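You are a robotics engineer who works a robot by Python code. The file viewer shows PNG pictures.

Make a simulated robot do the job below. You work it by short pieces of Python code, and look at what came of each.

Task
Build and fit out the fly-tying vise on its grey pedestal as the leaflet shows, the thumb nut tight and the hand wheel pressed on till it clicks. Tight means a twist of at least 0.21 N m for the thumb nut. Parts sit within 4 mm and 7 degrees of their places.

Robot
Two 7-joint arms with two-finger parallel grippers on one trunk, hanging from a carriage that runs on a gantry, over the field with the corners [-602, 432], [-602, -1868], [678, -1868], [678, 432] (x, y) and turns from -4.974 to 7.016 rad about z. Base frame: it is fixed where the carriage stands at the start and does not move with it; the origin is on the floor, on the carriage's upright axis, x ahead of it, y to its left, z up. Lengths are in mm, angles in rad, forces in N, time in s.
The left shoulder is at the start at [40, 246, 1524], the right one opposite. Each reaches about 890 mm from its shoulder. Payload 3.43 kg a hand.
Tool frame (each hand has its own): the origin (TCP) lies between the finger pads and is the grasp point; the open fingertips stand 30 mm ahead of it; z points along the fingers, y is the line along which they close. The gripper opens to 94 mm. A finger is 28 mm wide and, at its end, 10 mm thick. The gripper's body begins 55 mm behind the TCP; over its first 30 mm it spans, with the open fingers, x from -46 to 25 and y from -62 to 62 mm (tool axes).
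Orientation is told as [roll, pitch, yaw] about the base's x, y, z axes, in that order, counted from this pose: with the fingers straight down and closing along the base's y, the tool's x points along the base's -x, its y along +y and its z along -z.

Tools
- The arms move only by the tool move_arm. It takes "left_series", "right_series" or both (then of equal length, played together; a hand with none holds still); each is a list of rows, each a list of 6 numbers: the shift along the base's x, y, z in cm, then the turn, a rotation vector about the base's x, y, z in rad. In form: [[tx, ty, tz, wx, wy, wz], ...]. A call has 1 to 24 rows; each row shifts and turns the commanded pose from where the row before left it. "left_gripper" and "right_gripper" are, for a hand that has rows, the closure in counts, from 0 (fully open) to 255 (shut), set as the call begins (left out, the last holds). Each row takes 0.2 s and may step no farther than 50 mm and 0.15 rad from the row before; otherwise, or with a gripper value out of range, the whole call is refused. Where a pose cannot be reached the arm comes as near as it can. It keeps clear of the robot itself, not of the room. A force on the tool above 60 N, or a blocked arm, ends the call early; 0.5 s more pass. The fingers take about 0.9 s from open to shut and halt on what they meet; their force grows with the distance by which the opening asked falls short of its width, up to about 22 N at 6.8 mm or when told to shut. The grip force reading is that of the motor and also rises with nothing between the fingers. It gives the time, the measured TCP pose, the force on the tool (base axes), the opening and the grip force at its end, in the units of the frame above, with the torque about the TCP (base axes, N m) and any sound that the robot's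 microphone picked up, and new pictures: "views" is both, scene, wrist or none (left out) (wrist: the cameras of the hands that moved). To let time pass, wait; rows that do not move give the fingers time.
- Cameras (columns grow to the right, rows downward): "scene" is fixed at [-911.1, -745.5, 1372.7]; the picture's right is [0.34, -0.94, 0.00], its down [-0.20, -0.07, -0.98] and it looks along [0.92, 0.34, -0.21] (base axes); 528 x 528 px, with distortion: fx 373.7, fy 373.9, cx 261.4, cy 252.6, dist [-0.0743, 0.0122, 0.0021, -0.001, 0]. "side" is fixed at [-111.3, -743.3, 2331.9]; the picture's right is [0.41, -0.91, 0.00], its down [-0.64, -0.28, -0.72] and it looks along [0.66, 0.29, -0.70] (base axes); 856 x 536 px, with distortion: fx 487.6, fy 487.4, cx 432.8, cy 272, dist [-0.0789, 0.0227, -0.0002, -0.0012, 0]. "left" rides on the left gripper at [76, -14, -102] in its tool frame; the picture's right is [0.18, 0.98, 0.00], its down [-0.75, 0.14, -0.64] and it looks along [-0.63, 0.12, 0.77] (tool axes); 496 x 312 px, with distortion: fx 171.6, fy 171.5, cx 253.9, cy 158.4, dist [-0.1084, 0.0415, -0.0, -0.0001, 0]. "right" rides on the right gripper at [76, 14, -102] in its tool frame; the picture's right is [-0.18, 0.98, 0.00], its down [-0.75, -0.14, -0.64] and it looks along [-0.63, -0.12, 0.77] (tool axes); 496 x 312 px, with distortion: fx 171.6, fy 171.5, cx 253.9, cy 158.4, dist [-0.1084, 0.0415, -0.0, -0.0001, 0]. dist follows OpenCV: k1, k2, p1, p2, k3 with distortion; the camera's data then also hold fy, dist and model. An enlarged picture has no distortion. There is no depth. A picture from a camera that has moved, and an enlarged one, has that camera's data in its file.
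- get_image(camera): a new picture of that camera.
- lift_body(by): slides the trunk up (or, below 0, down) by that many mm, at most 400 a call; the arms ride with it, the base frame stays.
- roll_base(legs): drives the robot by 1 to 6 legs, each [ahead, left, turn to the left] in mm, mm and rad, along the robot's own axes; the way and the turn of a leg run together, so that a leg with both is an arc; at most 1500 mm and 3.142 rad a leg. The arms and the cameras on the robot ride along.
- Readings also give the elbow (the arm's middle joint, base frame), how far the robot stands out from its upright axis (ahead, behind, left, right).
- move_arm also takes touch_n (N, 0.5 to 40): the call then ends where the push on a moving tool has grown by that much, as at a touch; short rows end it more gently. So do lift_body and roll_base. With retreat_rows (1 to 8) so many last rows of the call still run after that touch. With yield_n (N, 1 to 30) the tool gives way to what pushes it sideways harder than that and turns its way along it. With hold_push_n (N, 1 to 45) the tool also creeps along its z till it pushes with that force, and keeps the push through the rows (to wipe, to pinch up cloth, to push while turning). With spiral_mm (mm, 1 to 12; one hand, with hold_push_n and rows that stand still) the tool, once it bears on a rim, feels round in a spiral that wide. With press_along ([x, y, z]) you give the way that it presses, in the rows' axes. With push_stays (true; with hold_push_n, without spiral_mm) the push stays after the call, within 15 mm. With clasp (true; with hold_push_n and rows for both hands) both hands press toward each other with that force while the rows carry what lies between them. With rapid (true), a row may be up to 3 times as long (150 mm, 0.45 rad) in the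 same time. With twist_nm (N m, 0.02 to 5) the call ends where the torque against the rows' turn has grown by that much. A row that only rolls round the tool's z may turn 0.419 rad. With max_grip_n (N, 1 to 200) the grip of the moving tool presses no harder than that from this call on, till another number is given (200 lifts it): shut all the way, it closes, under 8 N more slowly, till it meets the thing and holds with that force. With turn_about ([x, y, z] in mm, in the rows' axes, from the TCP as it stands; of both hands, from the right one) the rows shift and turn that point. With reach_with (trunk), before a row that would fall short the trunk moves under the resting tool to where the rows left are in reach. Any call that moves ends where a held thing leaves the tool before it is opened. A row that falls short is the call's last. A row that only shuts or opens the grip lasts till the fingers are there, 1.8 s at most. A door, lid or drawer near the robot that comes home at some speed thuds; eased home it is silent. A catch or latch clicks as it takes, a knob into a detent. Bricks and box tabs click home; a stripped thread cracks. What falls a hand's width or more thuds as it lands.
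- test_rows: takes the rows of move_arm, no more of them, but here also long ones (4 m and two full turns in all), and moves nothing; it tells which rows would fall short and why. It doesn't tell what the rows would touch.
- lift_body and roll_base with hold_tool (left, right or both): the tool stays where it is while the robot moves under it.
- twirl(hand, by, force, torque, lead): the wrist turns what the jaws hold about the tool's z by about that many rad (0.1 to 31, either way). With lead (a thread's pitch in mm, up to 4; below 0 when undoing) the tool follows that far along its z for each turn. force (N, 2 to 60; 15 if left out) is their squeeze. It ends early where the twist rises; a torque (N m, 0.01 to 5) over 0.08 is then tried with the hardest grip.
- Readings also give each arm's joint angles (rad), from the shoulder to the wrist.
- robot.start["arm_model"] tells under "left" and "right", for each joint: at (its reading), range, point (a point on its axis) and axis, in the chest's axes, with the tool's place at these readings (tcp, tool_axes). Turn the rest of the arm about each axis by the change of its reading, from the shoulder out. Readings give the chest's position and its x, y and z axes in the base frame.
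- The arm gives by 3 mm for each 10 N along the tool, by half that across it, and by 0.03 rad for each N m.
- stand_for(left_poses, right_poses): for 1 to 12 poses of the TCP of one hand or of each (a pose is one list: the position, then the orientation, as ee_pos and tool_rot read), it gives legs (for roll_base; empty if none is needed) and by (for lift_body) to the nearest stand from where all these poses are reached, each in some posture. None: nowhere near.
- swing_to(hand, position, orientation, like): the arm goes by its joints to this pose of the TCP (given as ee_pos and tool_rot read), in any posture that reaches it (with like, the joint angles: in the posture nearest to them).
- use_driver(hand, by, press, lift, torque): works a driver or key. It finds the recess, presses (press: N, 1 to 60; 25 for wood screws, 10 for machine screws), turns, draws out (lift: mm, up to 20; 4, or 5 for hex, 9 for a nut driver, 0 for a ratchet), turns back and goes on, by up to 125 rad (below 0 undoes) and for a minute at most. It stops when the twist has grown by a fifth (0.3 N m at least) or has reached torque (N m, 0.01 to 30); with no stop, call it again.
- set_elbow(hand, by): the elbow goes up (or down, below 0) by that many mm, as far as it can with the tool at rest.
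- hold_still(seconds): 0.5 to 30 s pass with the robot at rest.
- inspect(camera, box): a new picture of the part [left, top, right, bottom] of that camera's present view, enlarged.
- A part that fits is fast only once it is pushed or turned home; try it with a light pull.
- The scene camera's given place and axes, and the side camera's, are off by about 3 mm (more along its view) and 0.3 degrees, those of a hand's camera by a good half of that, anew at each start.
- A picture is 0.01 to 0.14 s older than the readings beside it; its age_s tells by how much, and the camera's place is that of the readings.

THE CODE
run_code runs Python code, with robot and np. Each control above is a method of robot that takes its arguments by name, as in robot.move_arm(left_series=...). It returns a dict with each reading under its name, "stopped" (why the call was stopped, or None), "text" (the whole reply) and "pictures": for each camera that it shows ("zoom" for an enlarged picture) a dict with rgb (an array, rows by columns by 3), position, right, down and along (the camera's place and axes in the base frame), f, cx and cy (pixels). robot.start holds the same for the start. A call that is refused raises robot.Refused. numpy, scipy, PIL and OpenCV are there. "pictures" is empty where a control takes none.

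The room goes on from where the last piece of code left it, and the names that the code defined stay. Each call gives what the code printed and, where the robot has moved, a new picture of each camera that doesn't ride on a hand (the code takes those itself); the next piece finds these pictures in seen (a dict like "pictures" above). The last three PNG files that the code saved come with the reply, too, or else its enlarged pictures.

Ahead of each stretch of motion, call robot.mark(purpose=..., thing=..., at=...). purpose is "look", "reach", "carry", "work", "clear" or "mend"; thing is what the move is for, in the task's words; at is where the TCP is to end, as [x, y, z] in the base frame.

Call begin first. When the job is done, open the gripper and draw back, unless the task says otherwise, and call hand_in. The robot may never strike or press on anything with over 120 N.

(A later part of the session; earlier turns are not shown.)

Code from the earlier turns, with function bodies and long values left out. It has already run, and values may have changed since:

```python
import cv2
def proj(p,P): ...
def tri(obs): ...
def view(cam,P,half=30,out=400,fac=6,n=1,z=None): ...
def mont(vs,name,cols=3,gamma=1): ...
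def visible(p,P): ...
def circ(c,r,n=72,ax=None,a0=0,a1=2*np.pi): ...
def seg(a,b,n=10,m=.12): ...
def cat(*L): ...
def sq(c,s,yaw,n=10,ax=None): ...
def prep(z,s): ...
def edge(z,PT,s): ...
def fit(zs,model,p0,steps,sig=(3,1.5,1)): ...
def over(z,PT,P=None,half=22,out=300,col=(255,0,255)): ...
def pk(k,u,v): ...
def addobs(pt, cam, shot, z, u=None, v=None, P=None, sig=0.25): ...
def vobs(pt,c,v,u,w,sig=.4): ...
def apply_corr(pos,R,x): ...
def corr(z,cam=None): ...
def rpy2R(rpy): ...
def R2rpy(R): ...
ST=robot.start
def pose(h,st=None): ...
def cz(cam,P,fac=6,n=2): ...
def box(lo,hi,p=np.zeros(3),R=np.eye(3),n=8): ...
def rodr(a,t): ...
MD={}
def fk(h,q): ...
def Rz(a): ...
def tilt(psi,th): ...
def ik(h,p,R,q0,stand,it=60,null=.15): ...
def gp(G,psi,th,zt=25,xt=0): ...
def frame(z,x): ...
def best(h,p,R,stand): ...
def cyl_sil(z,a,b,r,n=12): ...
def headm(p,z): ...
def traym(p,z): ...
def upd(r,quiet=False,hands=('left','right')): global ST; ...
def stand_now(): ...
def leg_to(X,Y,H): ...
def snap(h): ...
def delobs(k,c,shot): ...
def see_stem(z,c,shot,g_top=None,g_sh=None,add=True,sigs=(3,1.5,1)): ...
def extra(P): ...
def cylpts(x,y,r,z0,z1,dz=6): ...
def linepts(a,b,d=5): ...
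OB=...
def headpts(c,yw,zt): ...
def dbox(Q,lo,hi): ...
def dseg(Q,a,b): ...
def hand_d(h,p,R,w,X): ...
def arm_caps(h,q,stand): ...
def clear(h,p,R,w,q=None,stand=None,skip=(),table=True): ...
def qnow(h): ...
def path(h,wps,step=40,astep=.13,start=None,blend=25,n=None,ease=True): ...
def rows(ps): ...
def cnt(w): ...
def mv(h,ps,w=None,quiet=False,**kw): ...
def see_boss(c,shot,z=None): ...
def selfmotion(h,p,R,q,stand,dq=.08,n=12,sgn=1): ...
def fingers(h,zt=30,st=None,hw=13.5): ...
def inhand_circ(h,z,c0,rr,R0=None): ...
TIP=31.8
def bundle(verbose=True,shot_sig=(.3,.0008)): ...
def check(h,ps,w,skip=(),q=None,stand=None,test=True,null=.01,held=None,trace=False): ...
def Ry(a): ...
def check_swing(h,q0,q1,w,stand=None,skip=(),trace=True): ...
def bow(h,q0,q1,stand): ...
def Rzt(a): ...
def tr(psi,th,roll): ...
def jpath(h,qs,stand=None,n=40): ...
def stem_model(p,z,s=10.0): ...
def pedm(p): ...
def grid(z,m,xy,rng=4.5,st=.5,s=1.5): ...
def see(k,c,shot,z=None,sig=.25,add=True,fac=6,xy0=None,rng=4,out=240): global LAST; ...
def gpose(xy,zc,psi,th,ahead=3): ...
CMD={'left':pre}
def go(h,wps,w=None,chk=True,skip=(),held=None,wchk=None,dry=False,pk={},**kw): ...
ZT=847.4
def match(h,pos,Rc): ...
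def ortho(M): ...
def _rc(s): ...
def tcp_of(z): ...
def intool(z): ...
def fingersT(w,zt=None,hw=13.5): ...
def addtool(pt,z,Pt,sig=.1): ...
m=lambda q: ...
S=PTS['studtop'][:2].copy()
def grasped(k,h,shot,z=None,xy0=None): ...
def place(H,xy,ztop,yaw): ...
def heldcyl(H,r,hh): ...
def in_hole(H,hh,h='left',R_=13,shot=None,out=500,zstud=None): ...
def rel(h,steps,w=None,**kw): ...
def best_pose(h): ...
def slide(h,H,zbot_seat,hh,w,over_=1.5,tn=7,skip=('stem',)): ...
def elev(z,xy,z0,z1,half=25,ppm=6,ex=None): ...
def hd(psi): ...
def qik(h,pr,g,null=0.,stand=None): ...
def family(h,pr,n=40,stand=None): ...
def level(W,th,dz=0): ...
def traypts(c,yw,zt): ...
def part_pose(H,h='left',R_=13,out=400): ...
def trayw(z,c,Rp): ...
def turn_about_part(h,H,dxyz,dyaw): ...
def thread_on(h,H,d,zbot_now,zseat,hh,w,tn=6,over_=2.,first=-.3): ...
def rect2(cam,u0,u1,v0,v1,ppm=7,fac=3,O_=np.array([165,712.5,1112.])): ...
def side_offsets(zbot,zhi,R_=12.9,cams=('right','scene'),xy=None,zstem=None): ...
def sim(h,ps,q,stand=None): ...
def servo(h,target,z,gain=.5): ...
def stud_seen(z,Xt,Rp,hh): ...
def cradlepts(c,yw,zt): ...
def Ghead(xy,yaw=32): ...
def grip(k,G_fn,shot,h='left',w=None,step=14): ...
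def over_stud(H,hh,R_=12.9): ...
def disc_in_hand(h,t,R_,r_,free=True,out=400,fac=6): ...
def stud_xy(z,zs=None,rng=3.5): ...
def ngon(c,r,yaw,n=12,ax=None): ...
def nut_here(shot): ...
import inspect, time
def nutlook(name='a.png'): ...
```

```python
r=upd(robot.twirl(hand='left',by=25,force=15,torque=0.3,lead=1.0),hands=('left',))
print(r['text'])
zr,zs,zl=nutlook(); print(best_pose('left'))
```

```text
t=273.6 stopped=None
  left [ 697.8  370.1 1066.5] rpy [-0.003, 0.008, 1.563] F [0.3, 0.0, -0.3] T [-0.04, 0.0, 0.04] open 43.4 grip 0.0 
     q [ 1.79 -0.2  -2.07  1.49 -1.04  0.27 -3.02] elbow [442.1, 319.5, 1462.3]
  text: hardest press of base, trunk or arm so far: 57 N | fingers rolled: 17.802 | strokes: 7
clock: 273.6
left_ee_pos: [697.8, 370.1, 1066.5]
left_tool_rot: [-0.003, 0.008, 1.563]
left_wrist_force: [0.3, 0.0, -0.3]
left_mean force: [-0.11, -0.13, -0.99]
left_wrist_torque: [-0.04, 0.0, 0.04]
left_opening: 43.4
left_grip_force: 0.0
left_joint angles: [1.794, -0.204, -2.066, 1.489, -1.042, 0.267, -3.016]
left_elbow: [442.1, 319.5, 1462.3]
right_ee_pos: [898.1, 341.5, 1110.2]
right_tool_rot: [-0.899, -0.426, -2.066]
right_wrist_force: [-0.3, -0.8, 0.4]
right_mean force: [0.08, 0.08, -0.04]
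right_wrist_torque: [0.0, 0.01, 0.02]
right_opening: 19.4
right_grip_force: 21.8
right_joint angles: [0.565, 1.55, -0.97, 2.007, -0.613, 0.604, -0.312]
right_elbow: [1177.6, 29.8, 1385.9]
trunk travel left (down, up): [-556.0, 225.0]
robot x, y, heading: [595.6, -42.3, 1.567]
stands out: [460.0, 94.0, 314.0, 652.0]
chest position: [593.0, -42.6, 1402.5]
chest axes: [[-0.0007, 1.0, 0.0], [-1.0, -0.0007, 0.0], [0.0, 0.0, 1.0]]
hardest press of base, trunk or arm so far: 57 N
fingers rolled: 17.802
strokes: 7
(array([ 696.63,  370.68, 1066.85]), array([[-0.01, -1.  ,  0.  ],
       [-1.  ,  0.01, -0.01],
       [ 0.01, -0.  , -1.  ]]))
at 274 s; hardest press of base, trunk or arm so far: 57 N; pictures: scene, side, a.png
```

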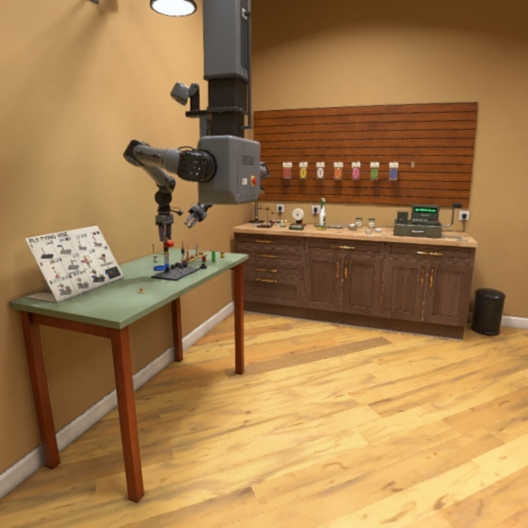

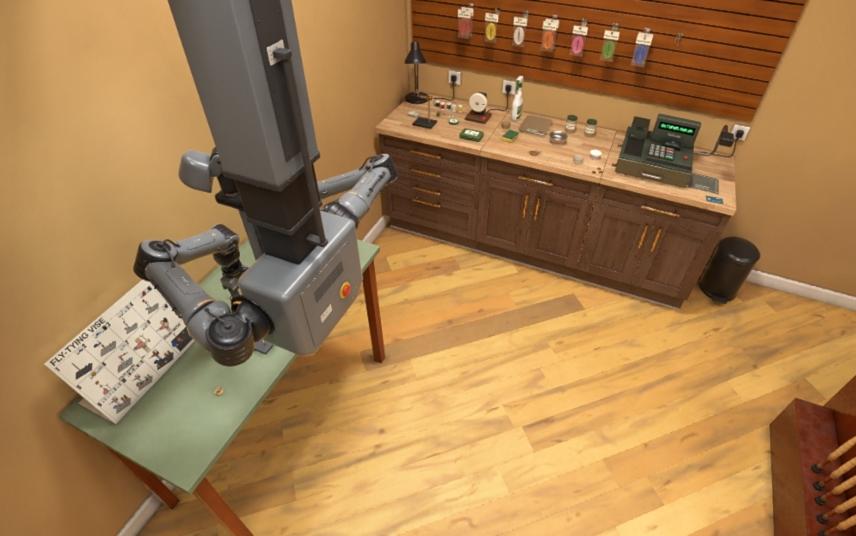

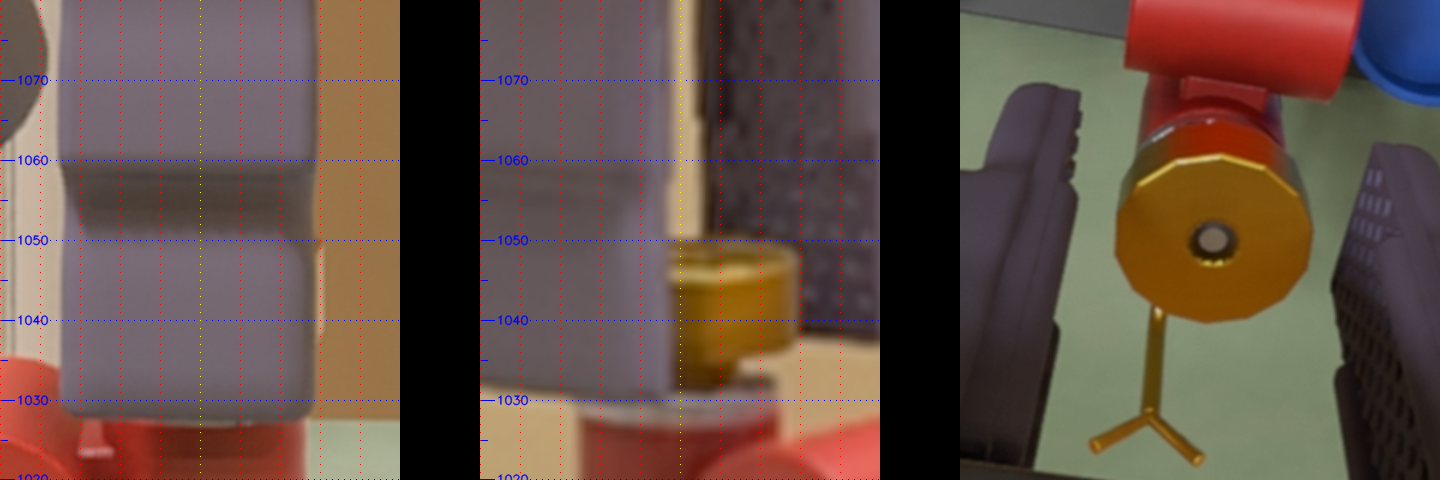

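```python
for k,v in r.items():
    if k not in('text','pictures'): print(k,':',v)
print(inspect.getdoc(robot.twirl))
```

```text
stopped : None
clock : 273.6
left_ee_pos : [697.8, 370.1, 1066.5]
left_tool_rot : [-0.003, 0.008, 1.563]
left_wrist_force : [0.3, 0.0, -0.3]
left_mean force : [-0.11, -0.13, -0.99]
left_wrist_torque : [-0.04, 0.0, 0.04]
left_opening : 43.4
left_grip_force : 0.0
left_joint angles : [1.794, -0.204, -2.066, 1.489, -1.042, 0.267, -3.016]
left_elbow : [442.1, 319.5, 1462.3]
right_ee_pos : [898.1, 341.5, 1110.2]
right_tool_rot : [-0.899, -0.426, -2.066]
right_wrist_force : [-0.3, -0.8, 0.4]
right_mean force : [0.08, 0.08, -0.04]
right_wrist_torque : [0.0, 0.01, 0.02]
right_opening : 19.4
right_grip_force : 21.8
right_joint angles : [0.565, 1.55, -0.97, 2.007, -0.613, 0.604, -0.312]
right_elbow : [1177.6, 29.8, 1385.9]
trunk travel left (down, up) : [-556.0, 225.0]
robot x, y, heading : [595.6, -42.3, 1.567]
stands out : [460.0, 94.0, 314.0, 652.0]
chest position : [593.0, -42.6, 1402.5]
chest axes : [[-0.0007, 1.0, 0.0], [-1.0, -0.0007, 0.0], [0.0, 0.0, 1.0]]
hardest press of base, trunk or arm so far : 57 N
fingers rolled : 17.802
strokes : 7
None
at 274 s; hardest press of base, trunk or arm so far: 57 N; pictures: none, as the robot has not moved
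```

```python
r=upd(robot.twirl(hand='left',by=9,force=15,torque=0.3,lead=1.0),hands=('left',))
for k,v in r.items():
    if k not in('text','pictures') and not k.startswith(('left_','right_','chest')): print(k,':',v)
zr,zs,zl=nutlook(); print(best_pose('left'))
```

```text
t=325.6 stopped=the twist at the wrist rose to the torque asked for
  left [ 698.9  371.8 1065.6] rpy [-0.002, 0.0, -1.675] F [-0.8, -0.8, 0.5] T [-0.02, 0.0, 0.02] open 42.5 grip 0.0 
     q [ 1.45 -0.12 -1.66  1.37 -1.48 -0.1  -0.18] elbow [421.0, 331.1, 1362.0]
  text: hardest press of base, trunk or arm so far: 57 N | fingers rolled: 6.283 | strokes: 6 | stopped: the twist at the wrist rose to the torque asked for
stopped : the twist at the wrist rose to the torque asked for
clock : 325.6
trunk travel left (down, up) : [-557.0, 224.0]
robot x, y, heading : [595.6, -42.3, 1.567]
stands out : [518.0, 94.0, 310.0, 652.0]
hardest press of base, trunk or arm so far : 57 N
fingers rolled : 6.283
strokes : 6
(array([ 697.89,  372.26, 1065.16]), array([[ 0.1 ,  0.99, -0.  ],
       [ 0.99, -0.1 ,  0.  ],
       [ 0.  , -0.  , -1.  ]]))
at 326 s; hardest press of base, trunk or arm so far: 57 N; pictures: scene, side, a.png
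```

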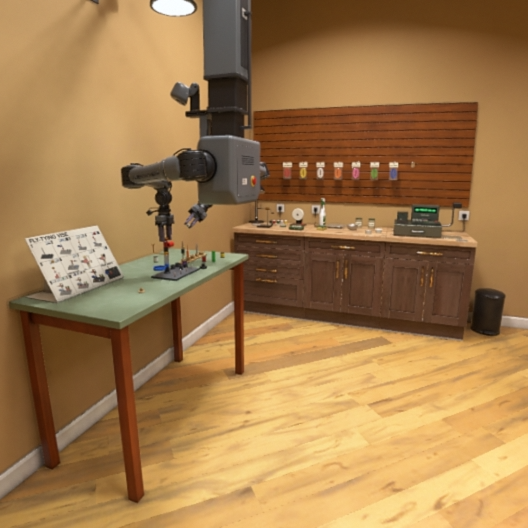

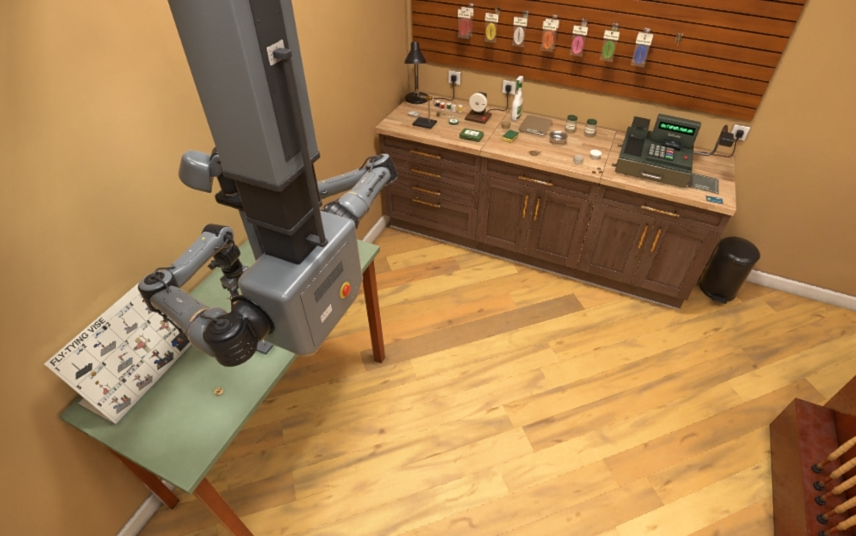

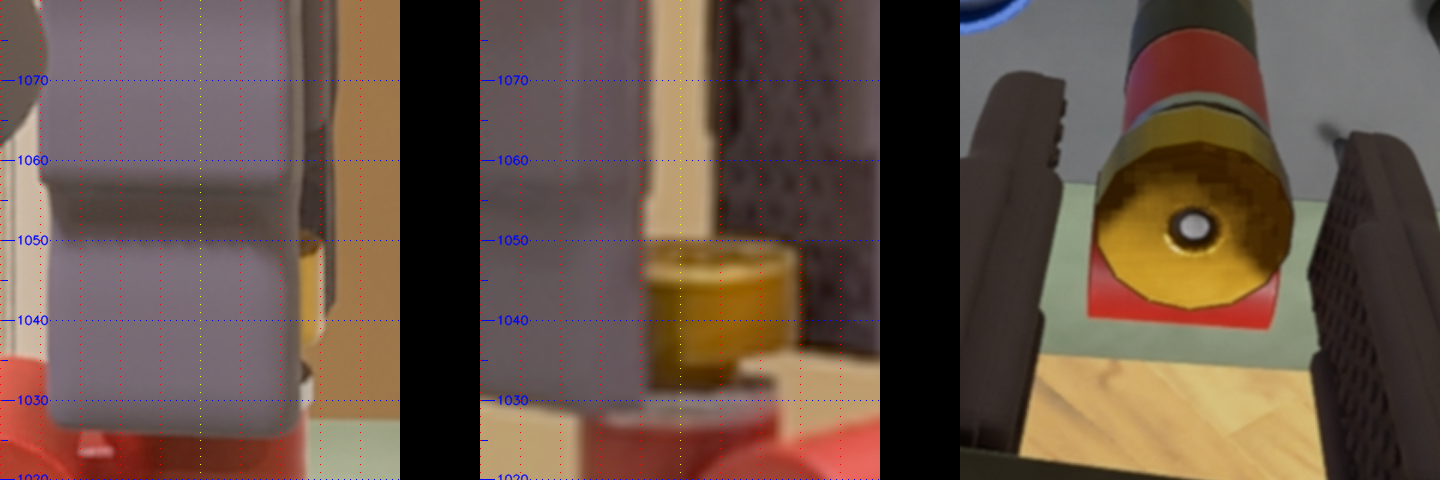

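```python
CMD['left']=best_pose('left')
OB['nut']=cylpts(S[0],S[1],14.7,1032,1048)
st=stand_now(); C=Rz(st[3]); print(st)
def boxe(lo,hi):
    E=[]; 
    for ax in range(3):
        o=[a for a in range(3) if a!=ax]
        for i in(0,1):
            for j in(0,1):
                a=np.zeros(3);b=np.zeros(3); a[ax]=lo[ax]; b[ax]=hi[ax]; a[o[0]]=b[o[0]]=(lo,hi)[i][o[0]]; a[o[1]]=b[o[1]]=(lo,hi)[j][o[1]]; E.append(np.linspace(a,b,25))
    return np.vstack(E)
X=boxe([-94,-150,-170],[110,150,110])@C.T+st[:3]
ims=[]
for c in('scene','side'):
    z=cz(c,st[:3]+[0,100,-80],2.2,1); v=view(None,st[:3]+[0,100,-80],420,640,z=z); im=v['rgb'].copy()
    for u,w in proj(v,X): cv2.circle(im,(int(u),int(w)),1,(255,0,255),-1)
    for h in('left','right'):
        P=fk(h,qnow(h))[2]@C.T+st[:3]
        for u,w in proj(v,P): cv2.circle(im,(int(u),int(w)),3,(0,255,0),-1)
    ims.append(im)
mont(ims,'a.png',2)
print(fk('left',qnow('left'))[2]); print(np.linalg.norm(np.diff(fk('left',qnow('left'))[2],axis=0),axis=1), np.linalg.norm(fk('left',qnow('left'))[2][-1]-fk('left',qnow('left'))[0]))
```

```text
[ 593.    -42.6  1402.5     1.57]
[[  40.    173.2     0.  ]
 [  40.    246.2     0.  ]
 [ 140.17  234.06  -11.7 ]
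 [ 370.    174.69  -41.39]
 [ 421.08 -103.92  -70.59]
 [ 413.37 -104.48 -148.39]
 [ 413.34 -104.47 -203.39]]
[ 73.   101.58 239.22 284.75  78.18  55.  ] 135.00007407405377
at 326 s; hardest press of base, trunk or arm so far: 57 N; pictures: a.png
```

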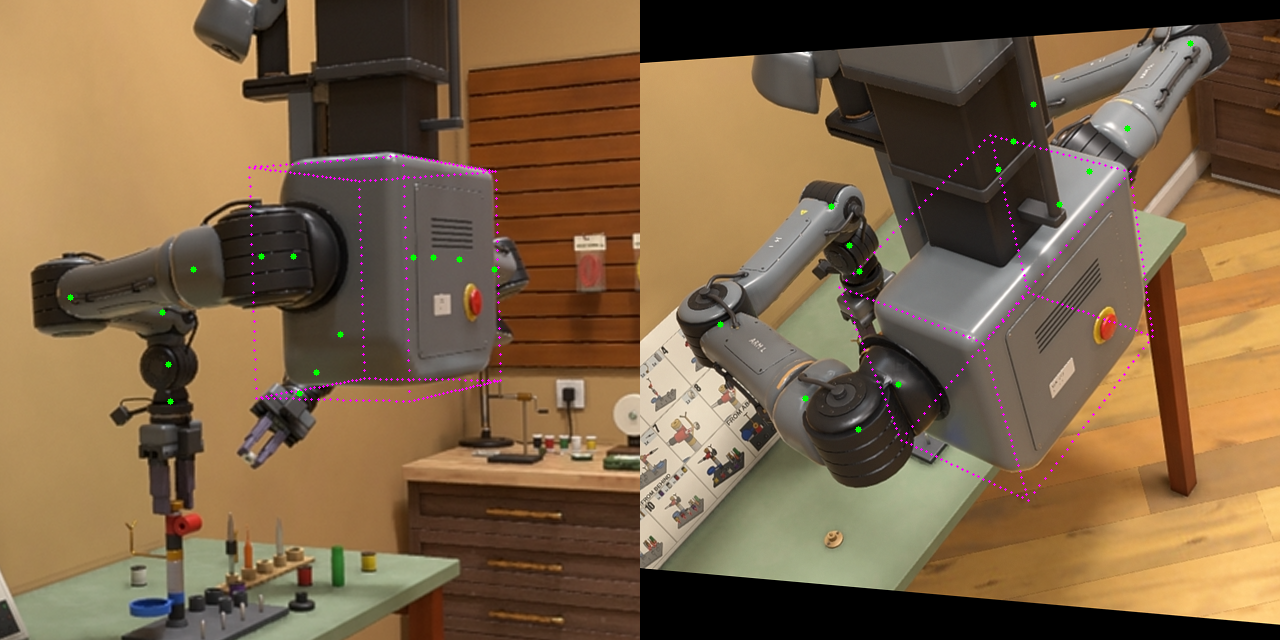

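```python
TRK=([-90,-155,-155],[100,155,130])
def trunk_d(h,q):
    tp,tR,P,A=fk(h,q); d=[]
    for a,b,r in((P[2]+.25*(P[3]-P[2]),P[3],48),(P[3],P[4],42),(P[4],P[6],48),(P[6],tp,50)):
        d.append(dbox(np.linspace(a,b,8),*TRK).min()-r)
    return min(d)
YB,ZB=345.8,1015.
def wheel_pose(th,phi,xback,ahead=3):
    th=np.radians(th); phi=np.radians(phi); u=np.array([0,np.cos(phi),-np.sin(phi)]); e=np.array([1.,0,0])
    R=frame(np.cos(th)*e+np.sin(th)*u,-np.sin(th)*e+np.cos(th)*u)
    return np.array([xback-1.5,YB,ZB])+ahead*u-R@[-13.5,0,TIP],R
KP={'left':{'jaw':(np.array([969.5,441.3,950]),tilt(0,0)),'jawup':(np.array([969.5,441.3,1030]),tilt(0,0)),'ins0':(np.array([570,YB,ZB]),tilt(0,90)),'ins1':(np.array([638,YB,ZB]),tilt(0,90))},
 'right':{'ringT':(np.array([750,YB,ZB]),tr(180,90,0)),'ringB':(np.array([750,YB,ZB]),tr(180,90,90)),
   'w60':gpose((899.5,267.2),ZT+1.5,60,65),'w90':gpose((899.5,267.2),ZT+1.5,90,65),'w120':gpose((899.5,267.2),ZT+1.5,120,65),
   'v-20':wheel_pose(65,-20,747),'v0':wheel_pose(65,0,747),'v25':wheel_pose(65,25,747),'v45':wheel_pose(65,45,747)}}
def score(h,pr,stand,n=14):
    F=family(h,pr,n,stand); out=[]
    for q in F:
        m=MD[h]; mg=np.minimum(q-m['lo'],m['hi']-q).min(); lim=-.1 if q[0]<1.2 else -.2
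        out.append((min(mg,q[1]-lim+.1,trunk_d(h,q)/200),q))
    return max(out,key=lambda a:a[0]) if out else (-1,None)
t0=time.time()
for stand in([678,80,1400,np.radians(69)],[678,20,1400,np.radians(65)],[678,-40,1400,np.radians(90)]):
    stand=np.array(stand); print(stand)
    for h in KP:
        for k,pr in KP[h].items():
            s,q=score(h,pr,stand); print('  ',h,k,'%.2f'%s,q,None if q is None else round(trunk_d(h,q)))
print(time.time()-t0)
```

```text
[ 678.    80.  1400.     1.2]
   left jaw -0.04 [ 1.29 -0.34 -1.85  0.87 -1.26 -0.09 -1.55] 40
   left jawup 0.00 [ 1.51 -0.3  -1.86  1.09 -1.3   0.07 -1.37] 51
   left ins0 0.46 [ 0.55  1.33 -2.04  2.03  0.66  0.74 -2.55] 198
   left ins1 0.37 [ 0.28  1.22 -1.63  2.07  0.46  0.59 -2.63] 192
   right ringT 0.43 [ 0.82  0.69 -1.71  1.74 -0.23  0.76 -2.57] 143
   right ringB 0.70 [ 0.67  0.69 -1.49  1.73 -0.46  0.74 -1.12] 141
   right w60 0.11 [-0.48  0.36 -1.07  1.77  1.22 -0.08 -2.89] 94
   right w90 0.32 [-0.08  0.81 -1.57  1.86  1.09 -0.15 -2.68] 155
   right w120 0.47 [ 0.42  1.02 -1.98  1.87  0.74  0.07 -2.53] 177
   right v-20 0.04 [-0.41 -0.14 -1.13  1.32  1.36  0.81  1.92] 8
   right v0 -1.00 None None
   right v25 0.07 [-0.44 -0.08 -1.31  1.86  1.4   0.    1.06] 19
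   right v45 -0.20 [-0.7  -0.35 -1.11  1.96  1.28 -0.07  0.59] -41
[ 678.     20.   1400.      1.13]
   left jaw 0.06 [ 1.2  -0.24 -1.57  0.68 -1.35 -0.29 -1.82] 47
   left jawup 0.10 [ 1.56 -0.2  -1.96  1.03 -1.23  0.18 -1.44] 61
   left ins0 0.56 [ 0.33  1.37 -1.71  1.95  0.67  0.78 -2.42] 199
   left ins1 0.53 [ 0.61  1.23 -1.96  1.99  0.68  0.6  -2.43] 193
   right ringT 0.57 [ 0.95  0.49 -1.81  1.52 -0.14  0.88 -2.43] 123
   right ringB 0.61 [ 1.02  0.48 -1.93  1.52  0.02  0.88 -0.76] 123
   right w60 0.07 [-0.09  0.37 -1.42  1.66  1.39 -0.37 -2.83] 95
   right w90 0.36 [ 0.11  0.75 -1.59  1.83  0.95 -0.26 -2.64] 147
   right w120 0.51 [ 0.46  0.95 -1.79  1.82  0.49  0.03 -2.49] 169
   right v-20 -0.11 [-0.54 -0.31 -0.75  1.39  0.56  0.98  1.43] -21
   right v0 0.03 [-0.44 -0.15 -1.1   1.58  1.02  0.43  1.4 ] 7
   right v25 -1.00 None None
   right v45 -1.00 None None
[ 678.    -40.   1400.      1.57]
   left jaw -1.00 None None
   left jawup -1.00 None None
   left ins0 0.66 [ 0.81  0.96 -1.7   1.65  0.12  0.87 -2.35] 170
   left ins1 0.56 [ 0.69  0.83 -1.51  1.66 -0.06  0.74 -2.44] 157
   right ringT 0.71 [ 0.89  0.88 -1.82  1.66  0.22  0.79 -2.29] 164
   right ringB 0.82 [ 0.68  0.89 -1.48  1.66 -0.08  0.8  -0.88] 164
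   right w60 0.13 [-0.45  0.22 -0.83  1.73  1.3  -0.18 -2.88] 73
   right w90 0.35 [-0.3   0.73 -1.16  1.85  1.11 -0.23 -2.65] 146
   right w120 0.56 [ 0.03  1.07 -1.48  1.84  0.8  -0.   -2.45] 181
   right v-20 -1.00 None None
   right v0 -1.00 None None
   right v25 -1.00 None None
   right v45 -1.00 None None
20.397063732147217
at 326 s; hardest press of base, trunk or arm so far: 57 N; pictures: none, as the robot has not moved
```

```python
def score2(h,pr,stand,seeds):
    best_=(-1,None); m=MD[h]
    for g in seeds:
        q,e,mg,P=ik(h,pr[0],pr[1],np.array(g),stand,it=25,null=0)
        if e>.5: continue
        lim=-.1 if q[0]<1.2 else -.2
        s=min(mg,q[1]-lim+.1,trunk_d(h,q)/200)
        if s>best_[0]: best_=(s,q)
    return best_
SL=[[1.5,-.1,-1.9,1.1,-1.2,.1,-1.4],[1.7,-.1,-2.1,1.1,-1,.3,-1.4],[.6,1.2,-1.9,2,.6,.6,-2.4],[1.0,.8,-1.9,1.8,.1,.6,-2.4]]
SR=[[.9,.6,-1.7,1.6,-.3,.8,-.9],[1.2,.6,-1.8,1.8,-.6,0,-2],[1.2,.6,-1.8,1.8,-.6,0,-1]]
KP={'left':{'jaw':(np.array([969.5,441.3,950]),tilt(0,0)),'jawup':(np.array([969.5,441.3,1010]),tilt(0,0)),'ins0':(np.array([570,YB,ZB]),tilt(0,90)),'ins1':(np.array([638,YB,ZB]),tilt(0,90)),
  'hub':(np.array([899.5,267.2,892]),tilt(20,0)),'hub20':(np.array([890,264,892]),tilt(20,20)),'hand':(np.array([800,300,1100]),tilt(0,90))},
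 'right':{'ringB':(np.array([750,YB,ZB]),tr(180,90,90)),'hand':(np.array([860,300,1100]),tr(180,90,90)),
   'brass':(np.array([1161,556,925]),tilt(90,0)),'sBrass':(np.array([784,392,925]),tilt(90,0)),'sSilver':(np.array([788,341,940]),tilt(90,0)),'pin1':(np.array([650,292,900]),tilt(110,25)),'white':(np.array([941,618,890]),tilt(110,25))}}
t0=time.time()
for y in(0,40,80,120):
  for hg in(50,57,64):
    stand=np.array([678,y,1400,np.radians(hg)]); o=[]
    for h in KP:
        for k,pr in KP[h].items():
            s,q=score2(h,pr,stand,SL if h=='left' else SR); o.append('%s %.2f'%(k,s))
        o.append('|')
    print(y,hg,' '.join(o))
print(time.time()-t0)
```

```text
0 50 jaw 0.41 jawup 0.40 ins0 0.24 ins1 0.43 hub 0.38 hub20 0.50 hand 0.21 | ringB 0.32 hand 0.63 brass -1.00 sBrass -0.10 sSilver 0.05 pin1 0.06 white -1.00 |
0 57 jaw 0.27 jawup 0.27 ins0 0.49 ins1 0.54 hub 0.29 hub20 0.47 hand 0.25 | ringB 0.48 hand 0.71 brass -1.00 sBrass 0.06 sSilver 0.18 pin1 0.13 white -1.00 |
0 64 jaw 0.06 jawup 0.12 ins0 0.60 ins1 0.56 hub 0.19 hub20 0.42 hand 0.30 | ringB 0.57 hand 0.77 brass -1.00 sBrass 0.20 sSilver 0.28 pin1 0.22 white -1.00 |
40 50 jaw 0.39 jawup 0.38 ins0 0.24 ins1 0.41 hub 0.31 hub20 0.47 hand 0.17 | ringB 0.43 hand 0.68 brass -1.00 sBrass 0.01 sSilver 0.12 pin1 0.12 white -1.00 |
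40 57 jaw 0.27 jawup 0.26 ins0 0.48 ins1 0.48 hub 0.19 hub20 0.42 hand 0.21 | ringB 0.54 hand 0.76 brass -1.00 sBrass 0.14 sSilver 0.21 pin1 0.19 white -0.16 |
40 64 jaw 0.10 jawup 0.13 ins0 0.53 ins1 0.49 hub 0.09 hub20 0.36 hand 0.25 | ringB 0.62 hand 0.67 brass -1.00 sBrass 0.25 sSilver 0.27 pin1 0.27 white 0.27 |
80 50 jaw 0.36 jawup 0.36 ins0 0.23 ins1 0.39 hub 0.23 hub20 0.44 hand 0.15 | ringB 0.52 hand 0.73 brass -1.00 sBrass 0.09 sSilver 0.18 pin1 0.20 white -0.04 |
80 57 jaw 0.24 jawup 0.24 ins0 0.47 ins1 0.41 hub 0.12 hub20 0.38 hand 0.18 | ringB 0.59 hand 0.66 brass -1.00 sBrass 0.21 sSilver 0.25 pin1 0.27 white 0.22 |
80 64 jaw 0.10 jawup 0.12 ins0 0.46 ins1 0.42 hub 0.03 hub20 0.32 hand 0.22 | ringB 0.67 hand 0.56 brass 0.33 sBrass 0.29 sSilver 0.24 pin1 0.31 white 0.43 |
120 50 jaw 0.31 jawup 0.34 ins0 0.22 ins1 0.30 hub 0.14 hub20 0.42 hand 0.04 | ringB 0.57 hand 0.65 brass -1.00 sBrass 0.15 sSilver 0.20 pin1 0.27 white 0.18 |
120 57 jaw 0.21 jawup 0.20 ins0 0.37 ins1 0.32 hub 0.04 hub20 0.37 hand 0.11 | ringB 0.64 hand 0.55 brass 0.33 sBrass 0.23 sSilver 0.22 pin1 0.30 white 0.37 |
120 64 jaw 0.07 jawup 0.10 ins0 0.36 ins1 0.33 hub -0.01 hub20 0.32 hand 0.18 | ringB 0.71 hand 0.46 brass 0.45 sBrass 0.26 sSilver 0.21 pin1 0.33 white 0.52 |
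18.52141833305359
at 326 s; hardest press of base, trunk or arm so far: 57 N; pictures: none, as the robot has not moved
```

```python
p,R=CMD['left']; tgt=np.array([p[0],p[1],1104.])
robot.mark(purpose='clear',thing='thumb nut',at=tgt.tolist())
r=go('left',[(p+[0,0,20],R),(tgt,tilt(68,0))],pk=dict(step=22,blend=6))
Pb=np.array([698,YB,ZB])
zr=cz('right',Pb,6,3); zs=cz('scene',Pb,6,4); zl=cz('left',Pb+[0,10,10],4,2)
mont([view(None,Pb+[0,15,5],45,480,z=zr),view(None,Pb+[0,15,5],45,480,z=zs),view(None,Pb+[0,10,10],45,480,z=zl)],'a.png',3,.8)
```

```text
rows 4 ik err 0.3 margin 0.00 J2min -0.12 q [ 1.58 -0.12 -1.68  1.42 -1.47  0.02 -0.42] elbow [ 418.  330. 1401.]
  clear: ['finger-nut 6@1', 'finger-head 8@0', 'finger-stack 8@0', 'finger-stem 17@0', 'finger-cradle 66@0', 'body-nut 72@0']
  test: every row is in reach
t=326.8 stopped=None
  left [ 698.1  371.9 1103. ] rpy [0.0, 0.003, -1.953] F [-0.1, -0.7, -0.3] T [-0.02, -0.04, -0.02] open 42.5 grip 0.1 
     q [ 1.68 -0.13 -1.8   1.46 -1.34  0.13 -0.36] elbow [422.6, 330.6, 1431.2]
  text: left joints allow a turn about the tool's z of: [2.967, -3.316] | hardest press of base, trunk or arm so far: 57 N
  off [ 0.21 -0.36 -1.  ] rot mrad [ 2.78 -1.12  1.77]
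at 327 s; hardest press of base, trunk or arm so far: 57 N; pictures: scene, side, a.png
```

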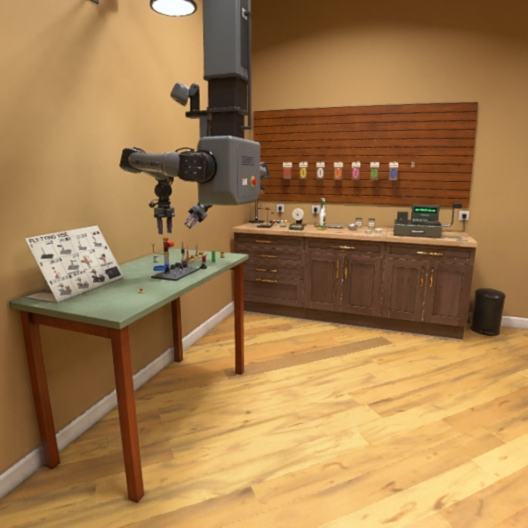

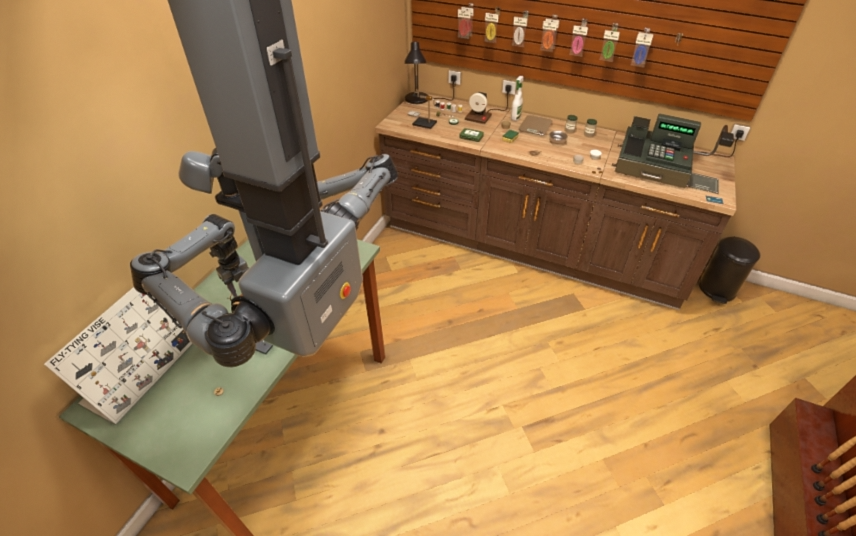

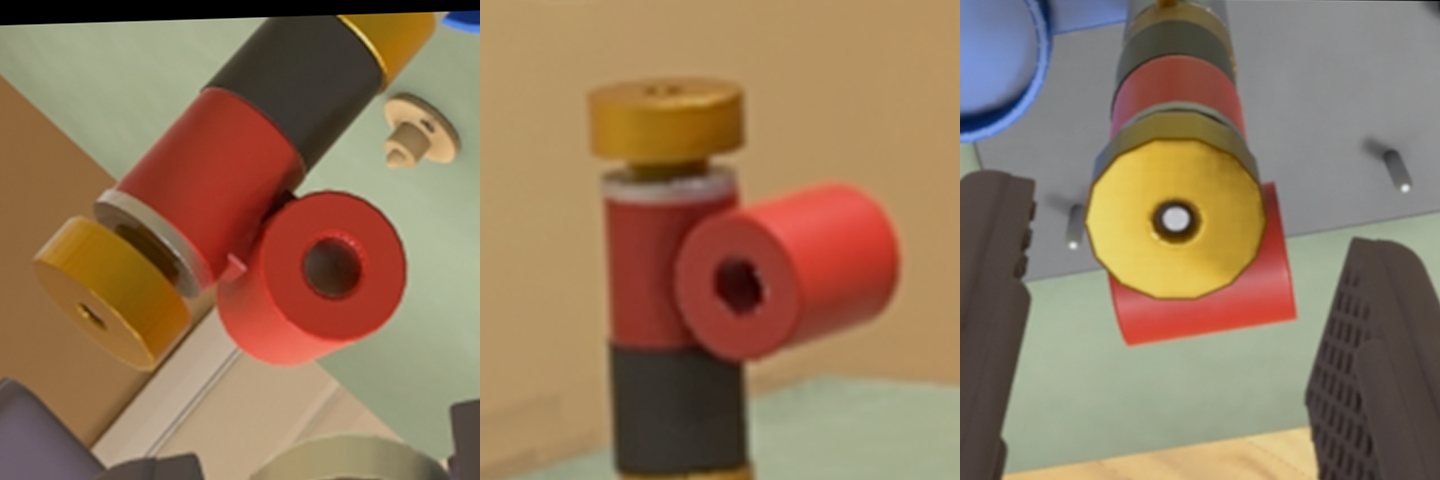

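```python
def bax(yw,pt=0):
    yw=np.radians(yw); pt=np.radians(pt); d=np.array([np.cos(yw)*np.cos(pt),np.sin(yw)*np.cos(pt),np.sin(pt)]); n=np.array([np.sin(yw),-np.cos(yw),0]); return d,n,np.cross(n,d)
def face(c,yw,R_=14,r_=5.4,pt=0):
    d,n,u=bax(yw,pt); return cat(circ(c,R_,ax=(n,u)),circ(c,r_,36,ax=(n,u)))
# left camera: nut top + barrel's front silhouette
mN=lambda p:cat(ngon([p[0],p[1],1047.6],14.25,np.radians(p[2]),14),circ([p[0],p[1],1046.6],2.05,20))
bs=max([(edge(zl,mN([*q,a]),2).mean(),[*q,a]) for a in np.arange(0,25.7,4) for q in[grid(zl,lambda q:mN([*q,a]),S,2.5,.5,2.5)]])
pN,s=fit(zl,mN,bs[1],[.2,.2,1],sig=(2,1.5)); print('nut',pN,s)
def sil(p,z):
    d,n,u=bax(p[1]); c=np.array([pN[0],p[0],ZB]); P,T=cyl_sil(z,c-17*d,c+17*d,14,30); k=P[:,1]<p[0]; return P[k],T[k]
q=max([(edge(zl,sil([y,0],zl),2).mean(),y) for y in np.arange(342,350,.25)])
pS,s=fit(zl,sil,[q[1],0],[.2,.5],sig=(2,1.5)); print('barrel y,yaw',pS,s,'offset from stud',pS[0]-pN[1])
mR=lambda p:face([715,p[0],p[1]],pS[1],p[2],p[3]); pR,s=fit(zr,mR,[YB,ZB,14,5.4],[.4,.4,.1,.1],sig=(4,2,1.5)); print('R face',pR,s)
mS=lambda p:face([681,p[0],p[1]],pS[1],p[2],p[3]); pSc,s=fit(zs,mS,[YB,ZB,14,5.4],[.4,.4,.1,.1],sig=(3,2,1.5)); print('scene face',pSc,s)
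mont([over(zl,cat(mN(pN),sil(pS,zl)),half=35,out=480),over(zr,mR(pR),half=22,out=480),over(zs,mS(pSc),half=22,out=480)],'a.png',3,.8)
```

```text
nut [696.48 371.18   1.61] 0.4537293019111695
barrel y,yaw [345.58  -0.43] 0.4871375631084828 offset from stud -25.60085536407007
R face [ 346.03 1017.08   13.77    5.21] 0.4372131451652062
scene face [ 345.44 1014.94   13.96    4.85] 0.4033201401717315
at 327 s; hardest press of base, trunk or arm so far: 57 N; pictures: a.png
```

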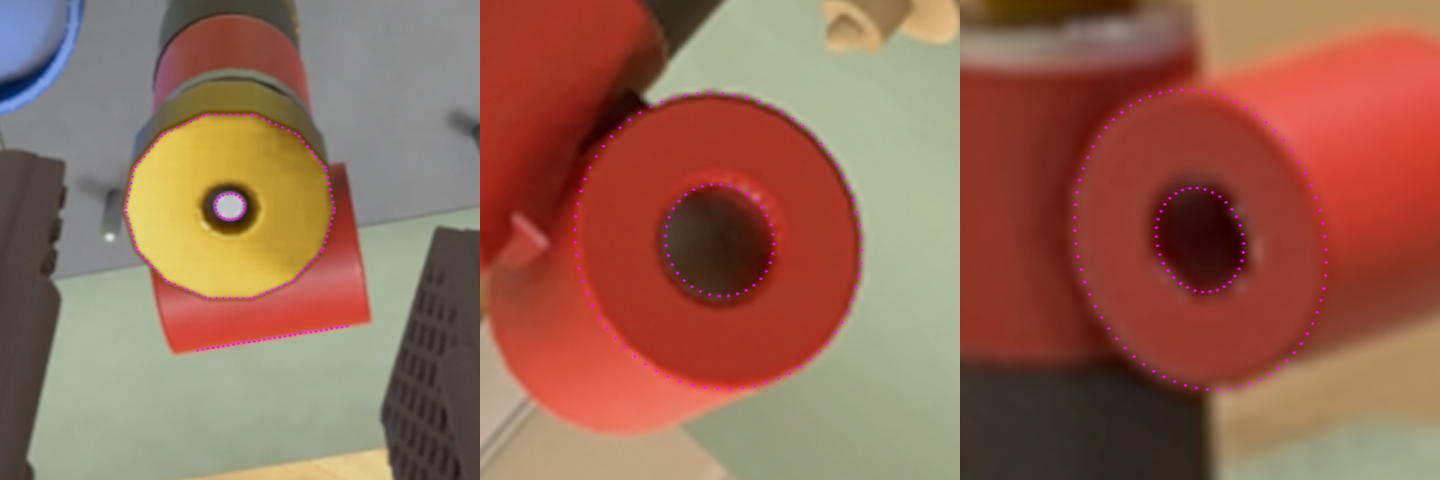

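```python
YB=345.9; BYAW=-0.4
leg=leg_to(676,105,np.radians(58)); print(leg)
robot.mark(purpose='reach',thing='jaw',at=[969.5,441.3,950.])
r=upd(robot.roll_base(legs=[leg]))
print(ST['robot x, y, heading'],stand_now())
CMD['left']=best_pose('left'); CMD['right']=best_pose('right')
Pj=np.array([969.5,441.3,925])
zl=cz('left',Pj,3,2); zr=cz('right',Pj,3,2)
mont([view(None,Pj,80,700,z=zl),view(None,Pj,80,700,z=zr)],'a.png',2,.8)
```

```text
[165.9438128959027, -36.84371484838826, -0.5547090338432887]
t=332.9 stopped=stopped in leg 1: the robot was blocked (the scanner: something stands in the base's way); the commanded pose is now the measured one
  left [ 967.6  403.3 1104.1] rpy [0.0, 0.001, -2.479] F [0.3, -0.4, 0.5] T [-0.01, -0.01, 0.02] open 42.5 grip 0.0 
     q [ 1.68 -0.13 -1.8   1.46 -1.34  0.13 -0.35] elbow [705.7, 504.5, 1432.1]
  right [1125.9  275.8 1109.4] rpy [-0.898, -0.426, -2.595] F [0.2, -0.2, 0.0] T [0.04, -0.01, -0.02] open 19.4 grip 21.6 
     q [ 0.57  1.55 -0.97  2.01 -0.61  0.6  -0.31] elbow [1210.3, -132.5, 1386.6]
  text: hardest press of base, trunk or arm so far: 57 N | stops so far: 1 | stopped in leg 1: the robot was blocked (the scanner: something stands in the base's way); the commanded pose is now the measured one
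[665.8, 101.9, 1.045] [ 667.     99.1  1401.7     1.04]
at 333 s; hardest press of base, trunk or arm so far: 57 N; pictures: scene, side, a.png
```

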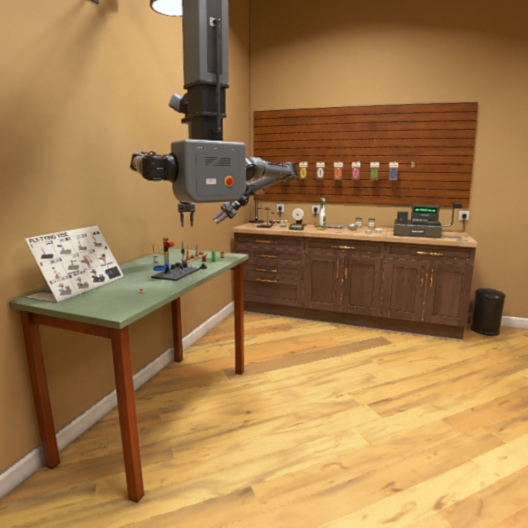

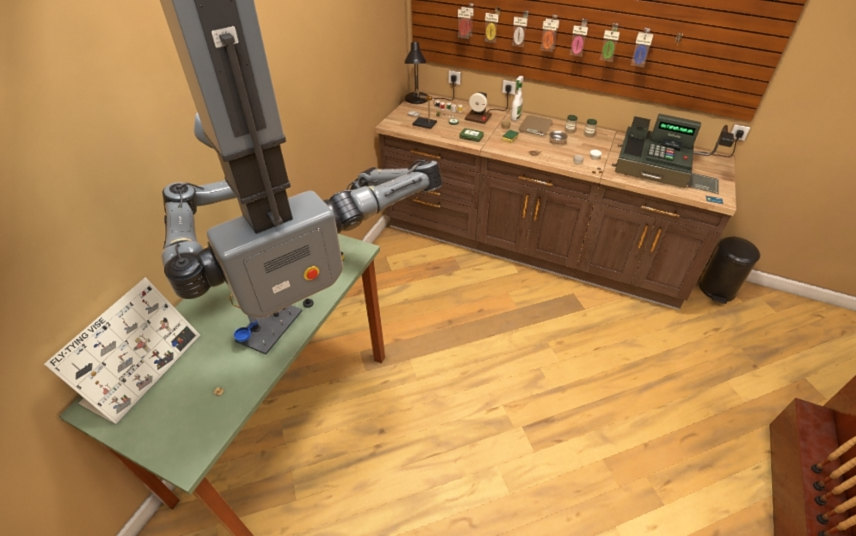

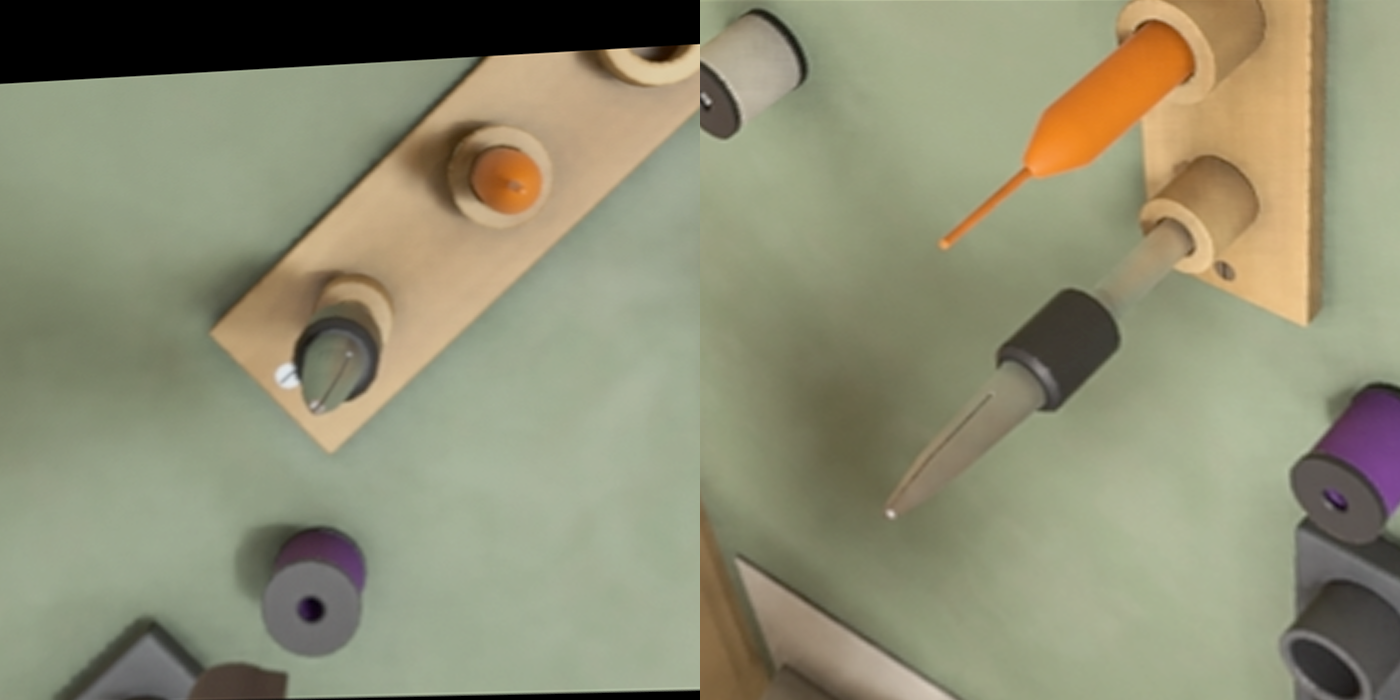

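```python
zl=cz('left',Pj+[0,0,10],6,3); zr=cz('right',Pj,4,3); zs=cz('scene',Pj,6,4)
print(zl['position'],zr['position'])
mont([elev(zr,Pj[:2],845,990,25,6),elev(zs,Pj[:2],845,990,25,6),view(None,Pj+[0,0,15],22,870,z=zl)],'a.png',3)
```

```text
[1016.84  463.51 1207.28] [1250.99  245.73 1124.17]
at 333 s; hardest press of base, trunk or arm so far: 57 N; pictures: none, as the robot has not moved
```

View a.png

```text
The path a.png is not an absolute path, it should start with `/`. Maybe you meant /a.png?
```

```python
import os; print(os.getcwd())
mont([elev(zr,Pj[:2],845,990,25,6),elev(zs,Pj[:2],845,990,25,6),view(None,Pj+[0,0,15],22,870,z=zl)],'b.png',3)
```

```text
/workdir/runs/start0
at 333 s; hardest press of base, trunk or arm so far: 57 N; pictures: none, as the robot has not moved
```

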